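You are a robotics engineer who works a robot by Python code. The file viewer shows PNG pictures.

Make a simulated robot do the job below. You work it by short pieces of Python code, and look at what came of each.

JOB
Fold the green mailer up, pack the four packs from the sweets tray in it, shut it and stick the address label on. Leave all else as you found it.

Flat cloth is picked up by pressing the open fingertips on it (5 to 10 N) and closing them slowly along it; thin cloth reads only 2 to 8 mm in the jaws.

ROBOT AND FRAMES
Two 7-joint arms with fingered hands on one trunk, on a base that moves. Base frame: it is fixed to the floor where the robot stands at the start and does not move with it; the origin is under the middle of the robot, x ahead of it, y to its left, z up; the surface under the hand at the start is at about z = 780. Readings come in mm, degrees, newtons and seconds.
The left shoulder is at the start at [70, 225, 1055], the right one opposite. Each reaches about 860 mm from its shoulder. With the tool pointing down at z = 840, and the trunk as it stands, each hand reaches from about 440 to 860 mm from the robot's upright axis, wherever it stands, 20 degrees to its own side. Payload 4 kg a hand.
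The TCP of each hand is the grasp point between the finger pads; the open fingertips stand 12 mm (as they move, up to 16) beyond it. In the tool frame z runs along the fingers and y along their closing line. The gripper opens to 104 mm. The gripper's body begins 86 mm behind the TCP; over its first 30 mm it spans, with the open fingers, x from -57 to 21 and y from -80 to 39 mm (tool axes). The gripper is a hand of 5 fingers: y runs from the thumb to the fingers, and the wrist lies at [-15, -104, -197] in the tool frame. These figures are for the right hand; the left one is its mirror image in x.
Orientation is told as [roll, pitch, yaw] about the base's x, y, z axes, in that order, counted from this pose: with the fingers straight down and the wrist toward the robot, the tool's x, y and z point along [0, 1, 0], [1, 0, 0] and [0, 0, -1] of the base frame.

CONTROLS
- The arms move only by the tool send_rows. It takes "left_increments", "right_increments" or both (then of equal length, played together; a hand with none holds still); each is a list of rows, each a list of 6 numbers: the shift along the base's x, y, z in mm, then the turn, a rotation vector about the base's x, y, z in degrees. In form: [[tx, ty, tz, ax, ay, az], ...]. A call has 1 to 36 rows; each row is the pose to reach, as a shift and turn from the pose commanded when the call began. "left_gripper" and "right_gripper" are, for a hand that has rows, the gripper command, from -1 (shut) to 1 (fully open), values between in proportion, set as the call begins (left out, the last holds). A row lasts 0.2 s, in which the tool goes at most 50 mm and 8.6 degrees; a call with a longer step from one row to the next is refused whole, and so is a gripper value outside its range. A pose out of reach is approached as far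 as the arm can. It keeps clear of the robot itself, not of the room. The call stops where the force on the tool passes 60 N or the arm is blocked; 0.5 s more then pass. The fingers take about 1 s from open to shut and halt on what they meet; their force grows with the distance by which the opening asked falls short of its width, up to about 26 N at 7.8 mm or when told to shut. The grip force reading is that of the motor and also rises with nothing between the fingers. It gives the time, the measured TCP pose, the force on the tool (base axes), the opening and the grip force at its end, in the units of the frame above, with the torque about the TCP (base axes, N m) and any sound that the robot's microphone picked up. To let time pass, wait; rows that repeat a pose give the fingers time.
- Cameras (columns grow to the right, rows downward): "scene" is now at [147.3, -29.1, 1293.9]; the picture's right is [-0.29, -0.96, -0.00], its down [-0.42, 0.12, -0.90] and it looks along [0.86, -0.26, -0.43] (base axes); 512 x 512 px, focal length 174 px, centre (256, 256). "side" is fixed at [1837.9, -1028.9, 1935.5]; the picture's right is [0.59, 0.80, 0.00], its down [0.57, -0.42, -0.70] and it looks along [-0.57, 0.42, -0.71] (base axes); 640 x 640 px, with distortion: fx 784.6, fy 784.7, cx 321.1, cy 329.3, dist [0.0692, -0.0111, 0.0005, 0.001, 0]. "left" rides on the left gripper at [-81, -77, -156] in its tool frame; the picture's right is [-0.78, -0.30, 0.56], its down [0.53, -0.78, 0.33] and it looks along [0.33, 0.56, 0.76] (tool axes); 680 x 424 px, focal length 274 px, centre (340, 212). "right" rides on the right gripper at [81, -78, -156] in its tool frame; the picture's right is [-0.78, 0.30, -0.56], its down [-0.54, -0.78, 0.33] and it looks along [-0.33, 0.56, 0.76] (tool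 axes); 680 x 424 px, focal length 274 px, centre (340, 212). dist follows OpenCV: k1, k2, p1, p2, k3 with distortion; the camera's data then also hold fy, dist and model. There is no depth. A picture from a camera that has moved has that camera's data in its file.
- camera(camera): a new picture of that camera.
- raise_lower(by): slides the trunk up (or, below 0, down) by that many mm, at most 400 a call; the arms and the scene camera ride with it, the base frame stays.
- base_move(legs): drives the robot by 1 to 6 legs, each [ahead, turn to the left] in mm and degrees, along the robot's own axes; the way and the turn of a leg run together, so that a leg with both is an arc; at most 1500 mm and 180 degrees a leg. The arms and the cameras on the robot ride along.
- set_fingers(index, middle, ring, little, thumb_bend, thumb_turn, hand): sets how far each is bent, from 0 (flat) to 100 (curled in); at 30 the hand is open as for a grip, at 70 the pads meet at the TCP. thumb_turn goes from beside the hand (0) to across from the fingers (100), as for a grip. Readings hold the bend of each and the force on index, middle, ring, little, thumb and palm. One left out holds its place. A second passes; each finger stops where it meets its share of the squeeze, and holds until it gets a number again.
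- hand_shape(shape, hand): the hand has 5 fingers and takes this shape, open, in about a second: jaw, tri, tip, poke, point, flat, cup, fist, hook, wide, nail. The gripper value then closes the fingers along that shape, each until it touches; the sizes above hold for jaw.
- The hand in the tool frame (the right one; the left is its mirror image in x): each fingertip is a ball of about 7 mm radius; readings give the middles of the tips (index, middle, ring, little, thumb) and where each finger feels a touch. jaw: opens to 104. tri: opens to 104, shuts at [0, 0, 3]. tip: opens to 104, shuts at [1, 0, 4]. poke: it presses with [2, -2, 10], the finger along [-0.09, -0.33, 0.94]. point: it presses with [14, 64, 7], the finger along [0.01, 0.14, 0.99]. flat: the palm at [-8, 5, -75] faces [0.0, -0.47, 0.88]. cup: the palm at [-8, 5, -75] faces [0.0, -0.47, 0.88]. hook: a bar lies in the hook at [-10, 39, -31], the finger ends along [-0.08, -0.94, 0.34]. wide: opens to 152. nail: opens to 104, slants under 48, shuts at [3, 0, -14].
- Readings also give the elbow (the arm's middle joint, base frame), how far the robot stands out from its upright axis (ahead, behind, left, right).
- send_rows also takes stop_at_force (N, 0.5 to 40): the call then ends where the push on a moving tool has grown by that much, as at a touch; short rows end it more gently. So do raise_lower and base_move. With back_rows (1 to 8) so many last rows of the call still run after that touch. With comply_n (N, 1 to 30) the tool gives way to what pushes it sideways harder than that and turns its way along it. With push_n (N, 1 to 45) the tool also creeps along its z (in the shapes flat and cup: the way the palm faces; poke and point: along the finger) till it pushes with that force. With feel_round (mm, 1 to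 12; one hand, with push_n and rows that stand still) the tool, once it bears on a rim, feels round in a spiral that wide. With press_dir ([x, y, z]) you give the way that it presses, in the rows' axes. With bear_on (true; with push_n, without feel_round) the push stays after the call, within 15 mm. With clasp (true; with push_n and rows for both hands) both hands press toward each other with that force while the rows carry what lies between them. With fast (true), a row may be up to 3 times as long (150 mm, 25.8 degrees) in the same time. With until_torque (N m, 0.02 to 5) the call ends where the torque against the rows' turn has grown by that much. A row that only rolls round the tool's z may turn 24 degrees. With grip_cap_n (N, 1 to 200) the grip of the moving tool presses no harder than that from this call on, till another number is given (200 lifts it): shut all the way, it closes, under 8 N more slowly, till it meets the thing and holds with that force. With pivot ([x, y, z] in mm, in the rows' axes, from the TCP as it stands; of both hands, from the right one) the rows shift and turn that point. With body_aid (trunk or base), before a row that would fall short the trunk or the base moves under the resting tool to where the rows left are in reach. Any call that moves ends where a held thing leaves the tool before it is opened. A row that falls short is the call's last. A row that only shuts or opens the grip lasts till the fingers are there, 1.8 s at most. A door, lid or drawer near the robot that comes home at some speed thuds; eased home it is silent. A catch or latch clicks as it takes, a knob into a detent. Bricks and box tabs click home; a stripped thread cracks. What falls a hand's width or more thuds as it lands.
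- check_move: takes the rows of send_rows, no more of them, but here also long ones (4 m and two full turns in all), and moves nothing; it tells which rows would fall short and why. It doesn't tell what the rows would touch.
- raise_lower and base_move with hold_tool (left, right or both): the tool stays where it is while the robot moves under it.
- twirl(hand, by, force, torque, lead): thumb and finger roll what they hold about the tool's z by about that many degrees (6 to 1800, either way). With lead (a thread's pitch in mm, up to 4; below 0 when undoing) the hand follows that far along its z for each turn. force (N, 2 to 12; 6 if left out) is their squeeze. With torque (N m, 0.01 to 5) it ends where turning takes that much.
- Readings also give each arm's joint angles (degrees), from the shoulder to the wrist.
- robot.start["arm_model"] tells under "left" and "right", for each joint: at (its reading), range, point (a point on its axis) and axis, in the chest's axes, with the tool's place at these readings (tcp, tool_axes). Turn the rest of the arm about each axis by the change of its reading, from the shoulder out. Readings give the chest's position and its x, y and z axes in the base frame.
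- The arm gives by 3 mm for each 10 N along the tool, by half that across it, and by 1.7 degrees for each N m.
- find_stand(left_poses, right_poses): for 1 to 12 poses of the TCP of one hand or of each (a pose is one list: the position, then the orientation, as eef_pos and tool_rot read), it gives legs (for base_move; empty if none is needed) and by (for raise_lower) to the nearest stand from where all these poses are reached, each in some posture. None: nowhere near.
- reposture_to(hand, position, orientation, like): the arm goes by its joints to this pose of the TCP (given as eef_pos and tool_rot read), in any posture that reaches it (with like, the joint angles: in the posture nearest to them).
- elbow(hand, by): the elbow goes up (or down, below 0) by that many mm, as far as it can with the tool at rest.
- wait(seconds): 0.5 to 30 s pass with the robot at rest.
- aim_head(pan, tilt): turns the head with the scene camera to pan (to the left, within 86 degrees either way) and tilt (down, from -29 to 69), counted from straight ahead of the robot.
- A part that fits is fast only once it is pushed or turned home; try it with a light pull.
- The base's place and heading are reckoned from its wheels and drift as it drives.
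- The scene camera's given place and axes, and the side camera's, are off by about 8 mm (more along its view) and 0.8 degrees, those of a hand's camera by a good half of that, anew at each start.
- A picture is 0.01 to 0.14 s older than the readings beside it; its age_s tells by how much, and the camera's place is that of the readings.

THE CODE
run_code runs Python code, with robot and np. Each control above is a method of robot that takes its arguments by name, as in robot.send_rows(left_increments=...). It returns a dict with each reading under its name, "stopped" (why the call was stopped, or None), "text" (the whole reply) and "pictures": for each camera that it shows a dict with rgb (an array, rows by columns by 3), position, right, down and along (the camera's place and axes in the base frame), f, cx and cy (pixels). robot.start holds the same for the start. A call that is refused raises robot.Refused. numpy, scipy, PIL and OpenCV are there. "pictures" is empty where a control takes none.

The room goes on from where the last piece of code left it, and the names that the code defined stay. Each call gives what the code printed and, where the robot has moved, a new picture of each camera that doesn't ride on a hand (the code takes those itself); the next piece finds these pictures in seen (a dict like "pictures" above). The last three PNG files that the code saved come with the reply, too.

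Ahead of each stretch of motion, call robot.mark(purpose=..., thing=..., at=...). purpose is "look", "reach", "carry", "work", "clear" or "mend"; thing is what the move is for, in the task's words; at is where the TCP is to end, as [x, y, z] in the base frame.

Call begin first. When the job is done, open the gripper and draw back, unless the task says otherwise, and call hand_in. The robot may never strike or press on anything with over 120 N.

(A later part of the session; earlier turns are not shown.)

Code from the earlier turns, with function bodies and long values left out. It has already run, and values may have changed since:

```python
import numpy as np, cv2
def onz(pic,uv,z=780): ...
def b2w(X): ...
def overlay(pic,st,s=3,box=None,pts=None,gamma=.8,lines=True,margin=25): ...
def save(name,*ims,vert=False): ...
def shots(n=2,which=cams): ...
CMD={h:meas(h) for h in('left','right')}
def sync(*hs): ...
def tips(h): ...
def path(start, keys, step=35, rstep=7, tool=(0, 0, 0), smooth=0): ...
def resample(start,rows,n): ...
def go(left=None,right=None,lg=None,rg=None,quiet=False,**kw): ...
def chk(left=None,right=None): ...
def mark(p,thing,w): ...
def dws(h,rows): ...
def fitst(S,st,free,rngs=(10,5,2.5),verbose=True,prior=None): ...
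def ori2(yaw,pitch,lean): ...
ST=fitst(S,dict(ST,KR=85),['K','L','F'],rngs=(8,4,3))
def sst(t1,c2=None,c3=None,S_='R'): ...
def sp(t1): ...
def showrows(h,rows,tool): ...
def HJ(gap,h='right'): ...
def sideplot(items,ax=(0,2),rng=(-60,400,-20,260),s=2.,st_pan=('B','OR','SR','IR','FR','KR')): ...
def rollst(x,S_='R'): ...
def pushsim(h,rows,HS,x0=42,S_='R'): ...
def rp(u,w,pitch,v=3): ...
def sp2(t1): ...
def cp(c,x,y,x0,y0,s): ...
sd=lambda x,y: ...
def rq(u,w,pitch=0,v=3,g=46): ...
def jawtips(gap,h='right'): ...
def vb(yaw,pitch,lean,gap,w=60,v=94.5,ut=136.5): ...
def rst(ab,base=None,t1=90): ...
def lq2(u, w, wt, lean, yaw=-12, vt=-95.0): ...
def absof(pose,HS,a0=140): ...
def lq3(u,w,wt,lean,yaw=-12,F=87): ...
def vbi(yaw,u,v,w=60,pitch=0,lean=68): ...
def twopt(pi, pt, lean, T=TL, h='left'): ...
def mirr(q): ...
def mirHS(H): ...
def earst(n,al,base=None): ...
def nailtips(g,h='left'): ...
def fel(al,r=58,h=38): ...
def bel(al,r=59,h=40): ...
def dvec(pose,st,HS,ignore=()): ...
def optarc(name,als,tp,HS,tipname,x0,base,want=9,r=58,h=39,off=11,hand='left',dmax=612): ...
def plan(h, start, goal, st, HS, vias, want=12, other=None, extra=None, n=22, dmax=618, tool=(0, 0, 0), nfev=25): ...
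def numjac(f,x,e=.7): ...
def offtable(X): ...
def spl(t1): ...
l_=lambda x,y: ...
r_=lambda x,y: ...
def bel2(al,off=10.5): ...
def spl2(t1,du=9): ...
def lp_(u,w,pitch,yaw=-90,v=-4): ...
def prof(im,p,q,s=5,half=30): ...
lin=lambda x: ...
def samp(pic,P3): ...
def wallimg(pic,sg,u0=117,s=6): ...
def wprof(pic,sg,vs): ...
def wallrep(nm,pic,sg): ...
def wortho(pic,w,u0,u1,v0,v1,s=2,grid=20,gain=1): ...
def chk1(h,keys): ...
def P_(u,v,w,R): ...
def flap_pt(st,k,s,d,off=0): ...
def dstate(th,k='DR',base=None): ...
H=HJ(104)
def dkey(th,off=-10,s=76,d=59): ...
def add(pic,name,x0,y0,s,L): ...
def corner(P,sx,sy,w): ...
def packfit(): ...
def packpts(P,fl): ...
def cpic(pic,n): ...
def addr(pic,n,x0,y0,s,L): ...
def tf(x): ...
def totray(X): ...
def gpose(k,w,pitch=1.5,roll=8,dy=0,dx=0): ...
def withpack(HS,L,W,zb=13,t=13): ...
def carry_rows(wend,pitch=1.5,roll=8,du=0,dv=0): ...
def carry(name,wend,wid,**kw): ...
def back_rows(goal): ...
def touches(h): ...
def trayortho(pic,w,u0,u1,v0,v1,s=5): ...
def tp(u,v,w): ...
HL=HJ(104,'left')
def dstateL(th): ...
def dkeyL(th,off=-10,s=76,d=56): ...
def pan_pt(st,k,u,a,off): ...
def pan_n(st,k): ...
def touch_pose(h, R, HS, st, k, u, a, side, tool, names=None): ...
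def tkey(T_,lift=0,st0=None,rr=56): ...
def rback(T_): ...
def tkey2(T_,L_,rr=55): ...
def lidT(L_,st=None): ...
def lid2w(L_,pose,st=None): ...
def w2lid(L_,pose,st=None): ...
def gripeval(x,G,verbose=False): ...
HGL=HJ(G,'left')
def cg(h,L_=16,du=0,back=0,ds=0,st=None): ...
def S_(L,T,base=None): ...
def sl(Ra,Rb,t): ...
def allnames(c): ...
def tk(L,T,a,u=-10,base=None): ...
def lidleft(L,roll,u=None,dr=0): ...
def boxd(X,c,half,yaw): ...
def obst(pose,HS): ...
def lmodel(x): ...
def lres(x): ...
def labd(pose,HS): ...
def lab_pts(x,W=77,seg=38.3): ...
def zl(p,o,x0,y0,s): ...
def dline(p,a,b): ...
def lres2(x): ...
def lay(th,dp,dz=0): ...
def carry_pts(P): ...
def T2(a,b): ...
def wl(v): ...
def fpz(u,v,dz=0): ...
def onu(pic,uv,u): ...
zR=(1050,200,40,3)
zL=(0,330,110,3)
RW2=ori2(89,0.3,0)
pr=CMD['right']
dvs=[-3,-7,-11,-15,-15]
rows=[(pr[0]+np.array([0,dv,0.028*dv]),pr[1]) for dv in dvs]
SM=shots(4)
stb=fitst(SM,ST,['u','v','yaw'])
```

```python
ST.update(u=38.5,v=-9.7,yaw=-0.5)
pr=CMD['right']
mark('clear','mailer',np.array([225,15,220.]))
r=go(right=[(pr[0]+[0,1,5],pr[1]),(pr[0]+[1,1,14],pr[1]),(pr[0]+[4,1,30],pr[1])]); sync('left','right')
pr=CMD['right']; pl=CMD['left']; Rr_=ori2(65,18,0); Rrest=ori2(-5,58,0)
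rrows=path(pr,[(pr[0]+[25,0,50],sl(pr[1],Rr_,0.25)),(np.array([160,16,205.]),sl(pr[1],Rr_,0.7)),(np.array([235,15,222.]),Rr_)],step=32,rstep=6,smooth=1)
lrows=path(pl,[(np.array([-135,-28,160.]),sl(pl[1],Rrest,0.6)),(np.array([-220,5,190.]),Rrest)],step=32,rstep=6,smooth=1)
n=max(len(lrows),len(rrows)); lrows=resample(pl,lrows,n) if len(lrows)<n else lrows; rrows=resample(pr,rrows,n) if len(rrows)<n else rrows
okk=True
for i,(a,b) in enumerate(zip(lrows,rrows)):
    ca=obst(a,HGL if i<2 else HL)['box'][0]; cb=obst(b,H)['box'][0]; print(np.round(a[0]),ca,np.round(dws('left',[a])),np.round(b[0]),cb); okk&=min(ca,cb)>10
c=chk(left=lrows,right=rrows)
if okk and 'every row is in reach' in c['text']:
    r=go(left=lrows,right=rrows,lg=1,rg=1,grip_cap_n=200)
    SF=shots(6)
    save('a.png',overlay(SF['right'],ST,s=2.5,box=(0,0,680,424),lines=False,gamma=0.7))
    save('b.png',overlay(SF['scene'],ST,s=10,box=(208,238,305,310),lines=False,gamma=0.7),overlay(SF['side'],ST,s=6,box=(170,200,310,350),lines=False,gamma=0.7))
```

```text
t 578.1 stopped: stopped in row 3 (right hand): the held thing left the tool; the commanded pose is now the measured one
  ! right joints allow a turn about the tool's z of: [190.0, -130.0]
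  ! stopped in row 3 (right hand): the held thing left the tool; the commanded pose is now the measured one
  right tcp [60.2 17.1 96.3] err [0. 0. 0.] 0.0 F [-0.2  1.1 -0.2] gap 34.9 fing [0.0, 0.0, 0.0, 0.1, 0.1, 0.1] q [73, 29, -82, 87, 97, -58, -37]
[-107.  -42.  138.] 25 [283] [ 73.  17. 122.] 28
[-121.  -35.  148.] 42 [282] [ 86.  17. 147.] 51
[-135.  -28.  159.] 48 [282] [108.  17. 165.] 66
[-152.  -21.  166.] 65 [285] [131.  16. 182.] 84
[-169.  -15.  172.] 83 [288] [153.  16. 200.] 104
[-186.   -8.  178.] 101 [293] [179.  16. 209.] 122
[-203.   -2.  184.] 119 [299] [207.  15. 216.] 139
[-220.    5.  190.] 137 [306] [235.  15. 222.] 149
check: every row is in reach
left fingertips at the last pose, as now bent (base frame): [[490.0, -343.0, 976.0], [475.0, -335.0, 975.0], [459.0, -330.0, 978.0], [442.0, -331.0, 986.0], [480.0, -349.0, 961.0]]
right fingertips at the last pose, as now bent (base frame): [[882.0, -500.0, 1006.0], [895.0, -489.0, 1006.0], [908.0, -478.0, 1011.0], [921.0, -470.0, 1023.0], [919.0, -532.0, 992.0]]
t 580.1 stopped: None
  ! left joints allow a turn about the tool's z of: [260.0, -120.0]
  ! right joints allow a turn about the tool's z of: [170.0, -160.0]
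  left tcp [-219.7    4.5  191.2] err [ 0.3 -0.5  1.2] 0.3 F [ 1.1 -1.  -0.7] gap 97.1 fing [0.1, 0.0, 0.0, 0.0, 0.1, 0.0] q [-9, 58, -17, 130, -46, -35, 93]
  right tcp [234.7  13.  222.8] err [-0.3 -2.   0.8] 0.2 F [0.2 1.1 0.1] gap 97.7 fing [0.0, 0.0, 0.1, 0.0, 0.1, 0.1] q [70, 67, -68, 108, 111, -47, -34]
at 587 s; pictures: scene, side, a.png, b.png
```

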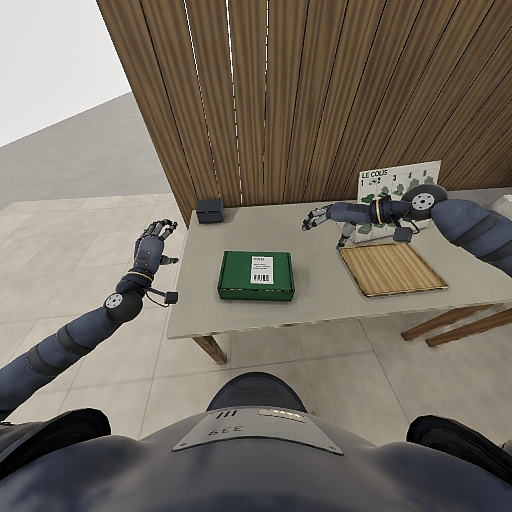

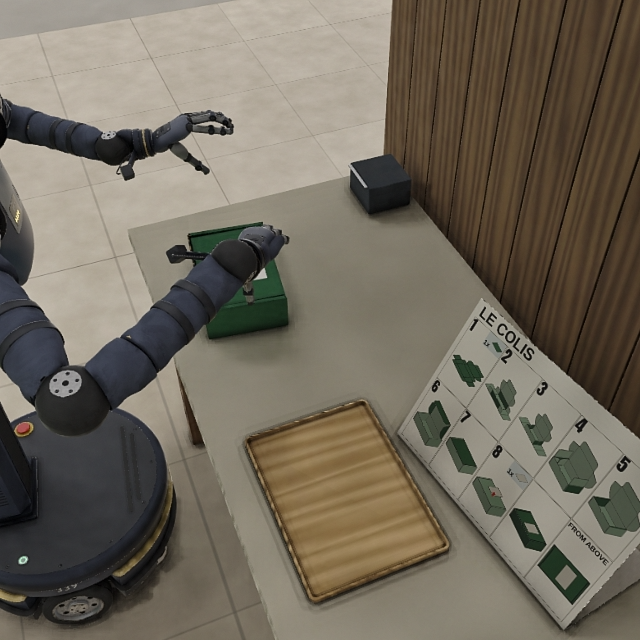

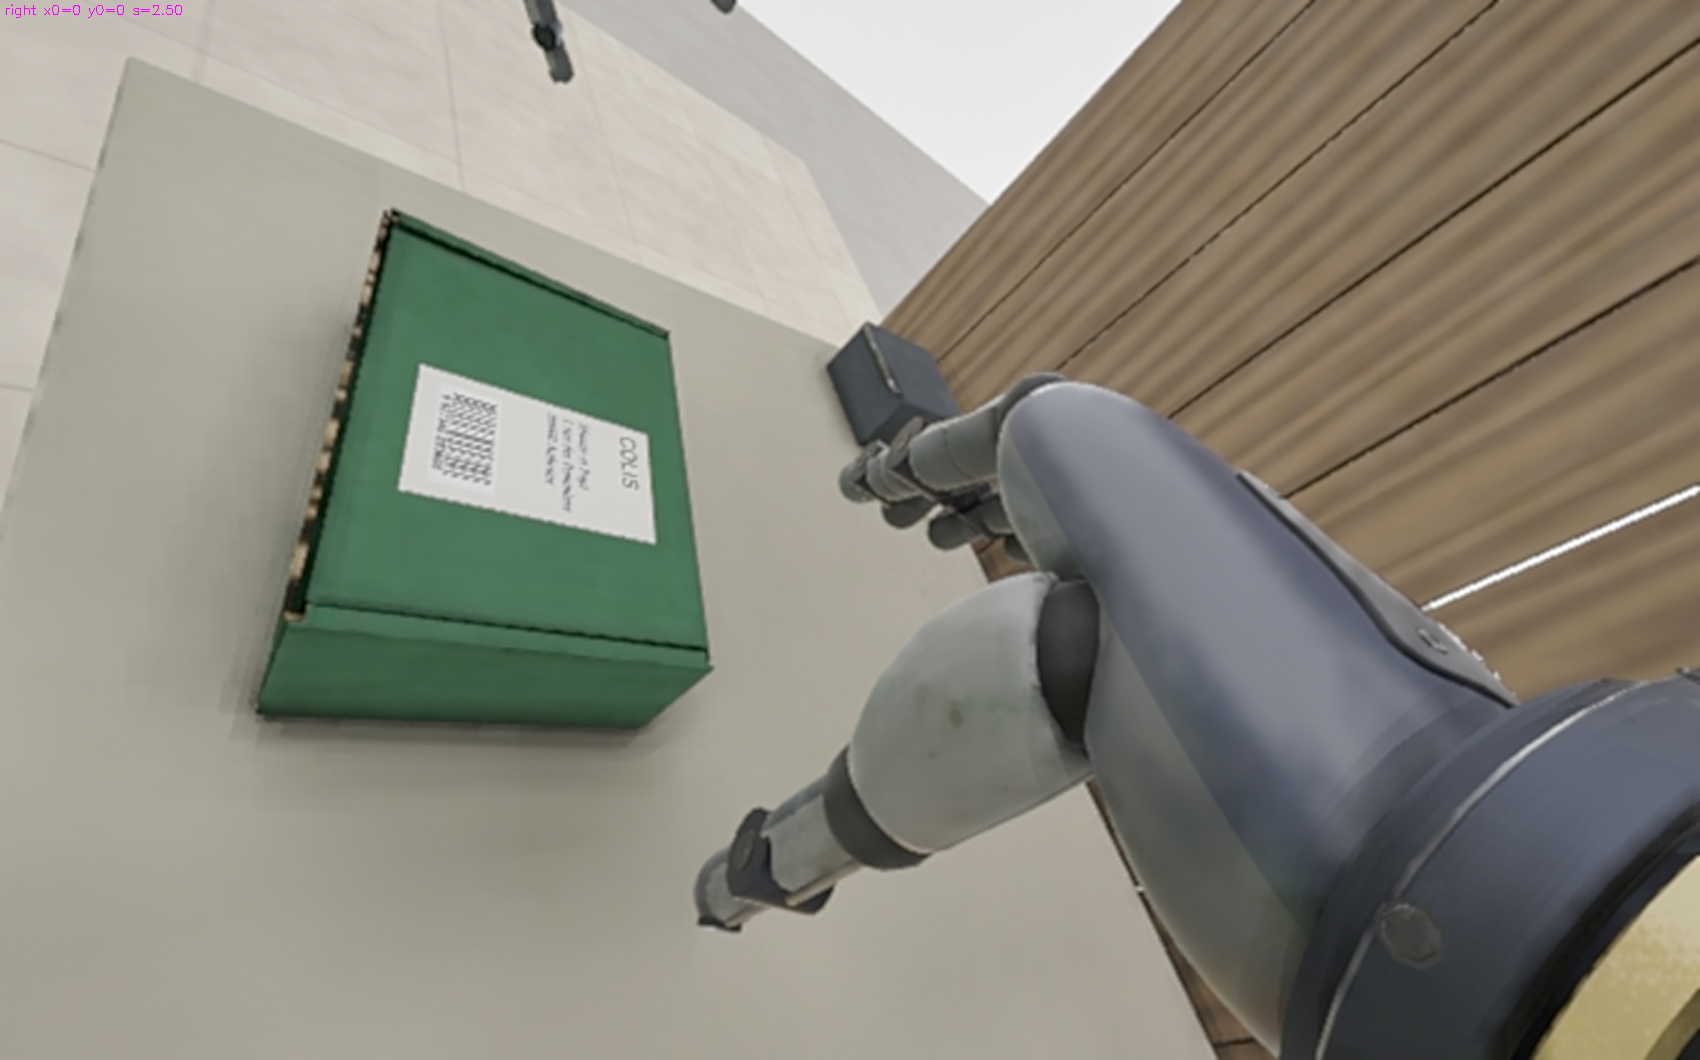

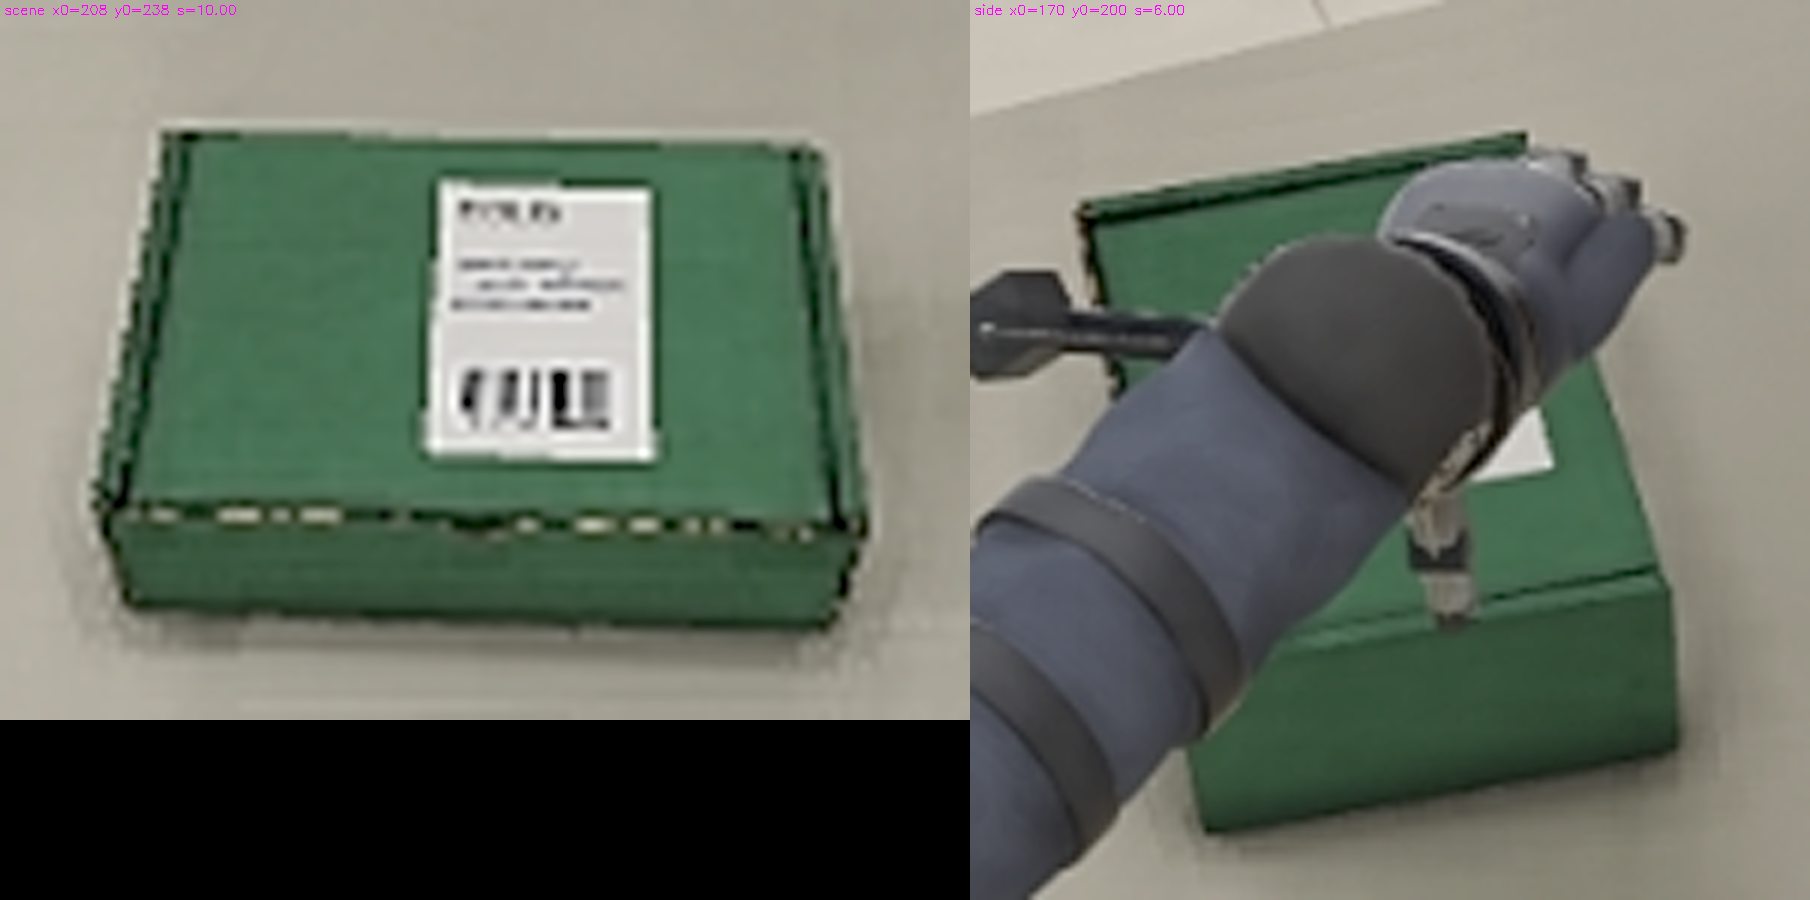

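```python
ob=lambda p,w: b2w(onz(SF['right'],np.array(p)/2.5-0.5,780.32+w))[:2]
Bc=np.array([ob(p,81) for p in [(388,210),(670,332),(714,667),(283,615)]])
Lc_=np.array([ob(p,w) for p,w in [((420,364),76.5),((648,435),80),((656,544),80),((398,490),76.5)]])
bu=(Bc[2]+Bc[3]-Bc[0]-Bc[1]); bu/=np.linalg.norm(bu); bv=np.array([-bu[1],bu[0]])
d=Lc_.mean(0)-Bc.mean(0); lv=(Lc_[1]+Lc_[2]-Lc_[0]-Lc_[3]); lv/=np.linalg.norm(lv)
print('box',np.round(Bc),'\nlabel offset right/back',round(d@bu,1),round(d@bv,1),'skew',round(np.degrees(np.arcsin(-lv@bu)),1))
S2=shots(4)
a=np.asarray(robot.start['pictures']['side']['rgb']); b=np.asarray(S2['side']['rgb']).astype(np.uint8)
from PIL import Image
Image.fromarray(np.hstack([a.astype(np.uint8),b])).resize((1920,960),Image.LANCZOS).save('a.png')
save('b.png',overlay(S2['right'],ST,s=5,box=(90,70,300,305),lines=False,gamma=0.7))
print(np.abs(np.asarray(S2['right']['rgb'],float)[80:295,100:290]-np.asarray(SF['right']['rgb'],float)[80:295,100:290]).mean())
```

```text
box [[-83. -95.]
 [-87.  71.]
 [165.  73.]
 [163. -95.]] 
label offset right/back 18.4 1.2 skew -0.3
2.929579763361893
at 594 s; pictures: a.png, b.png
```

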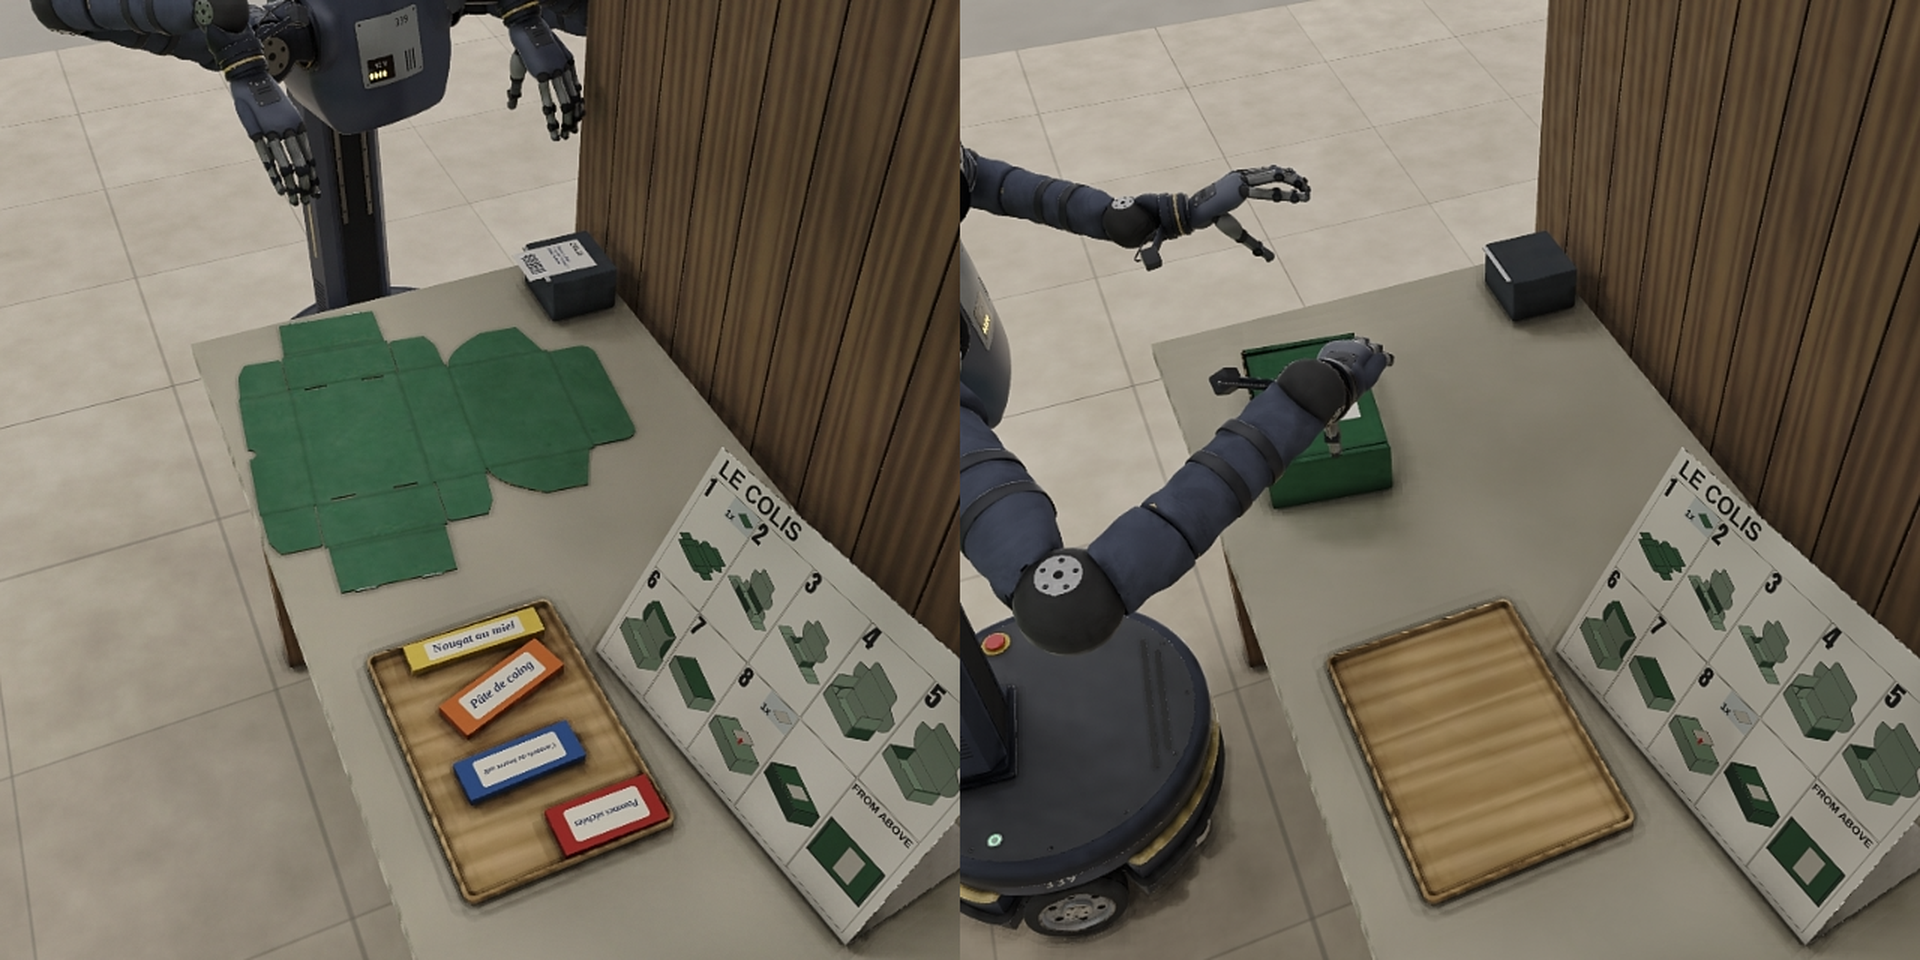

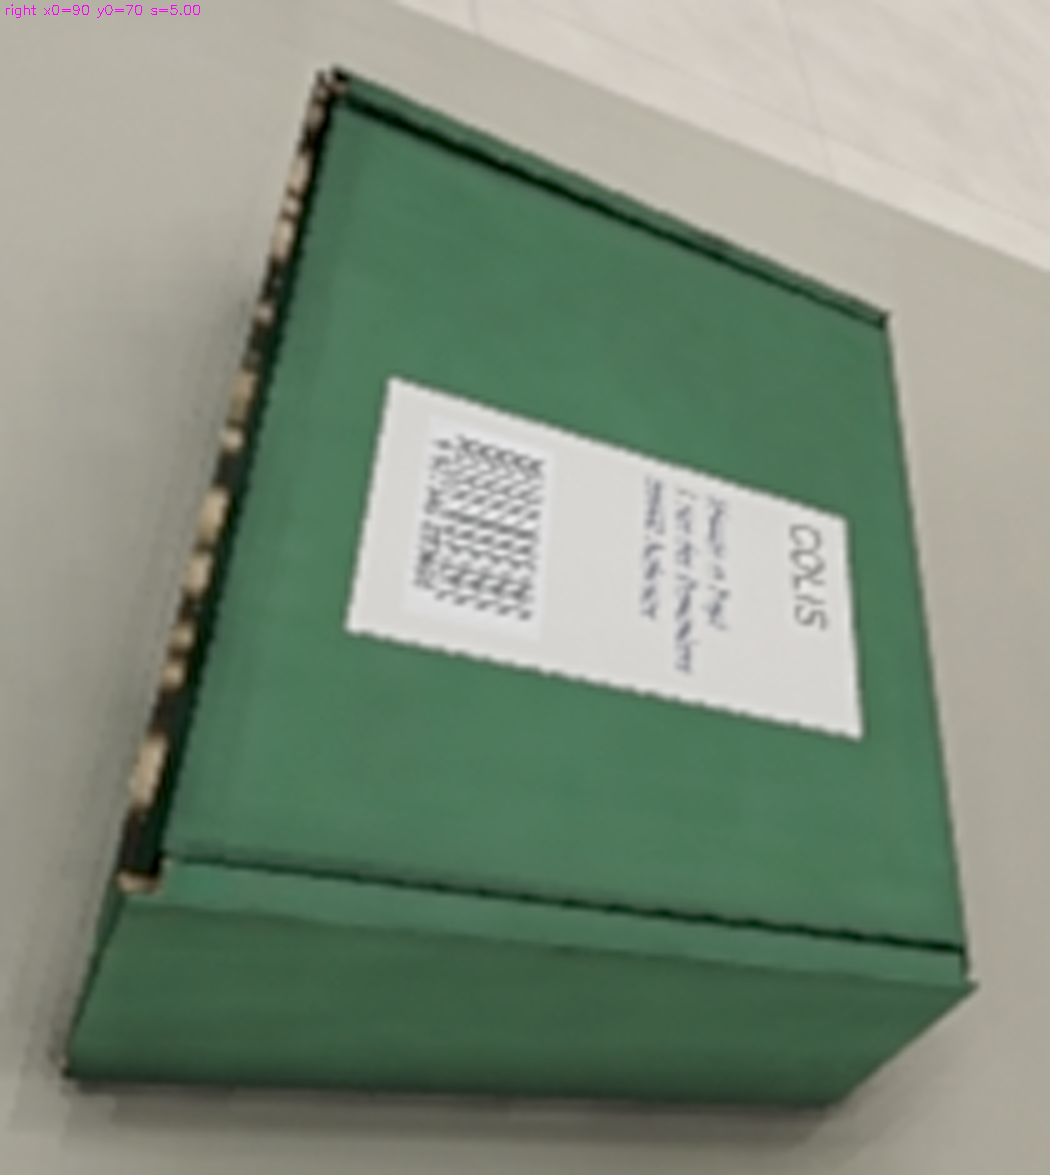

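Request:
hand_in()

```text
Handed in.
```

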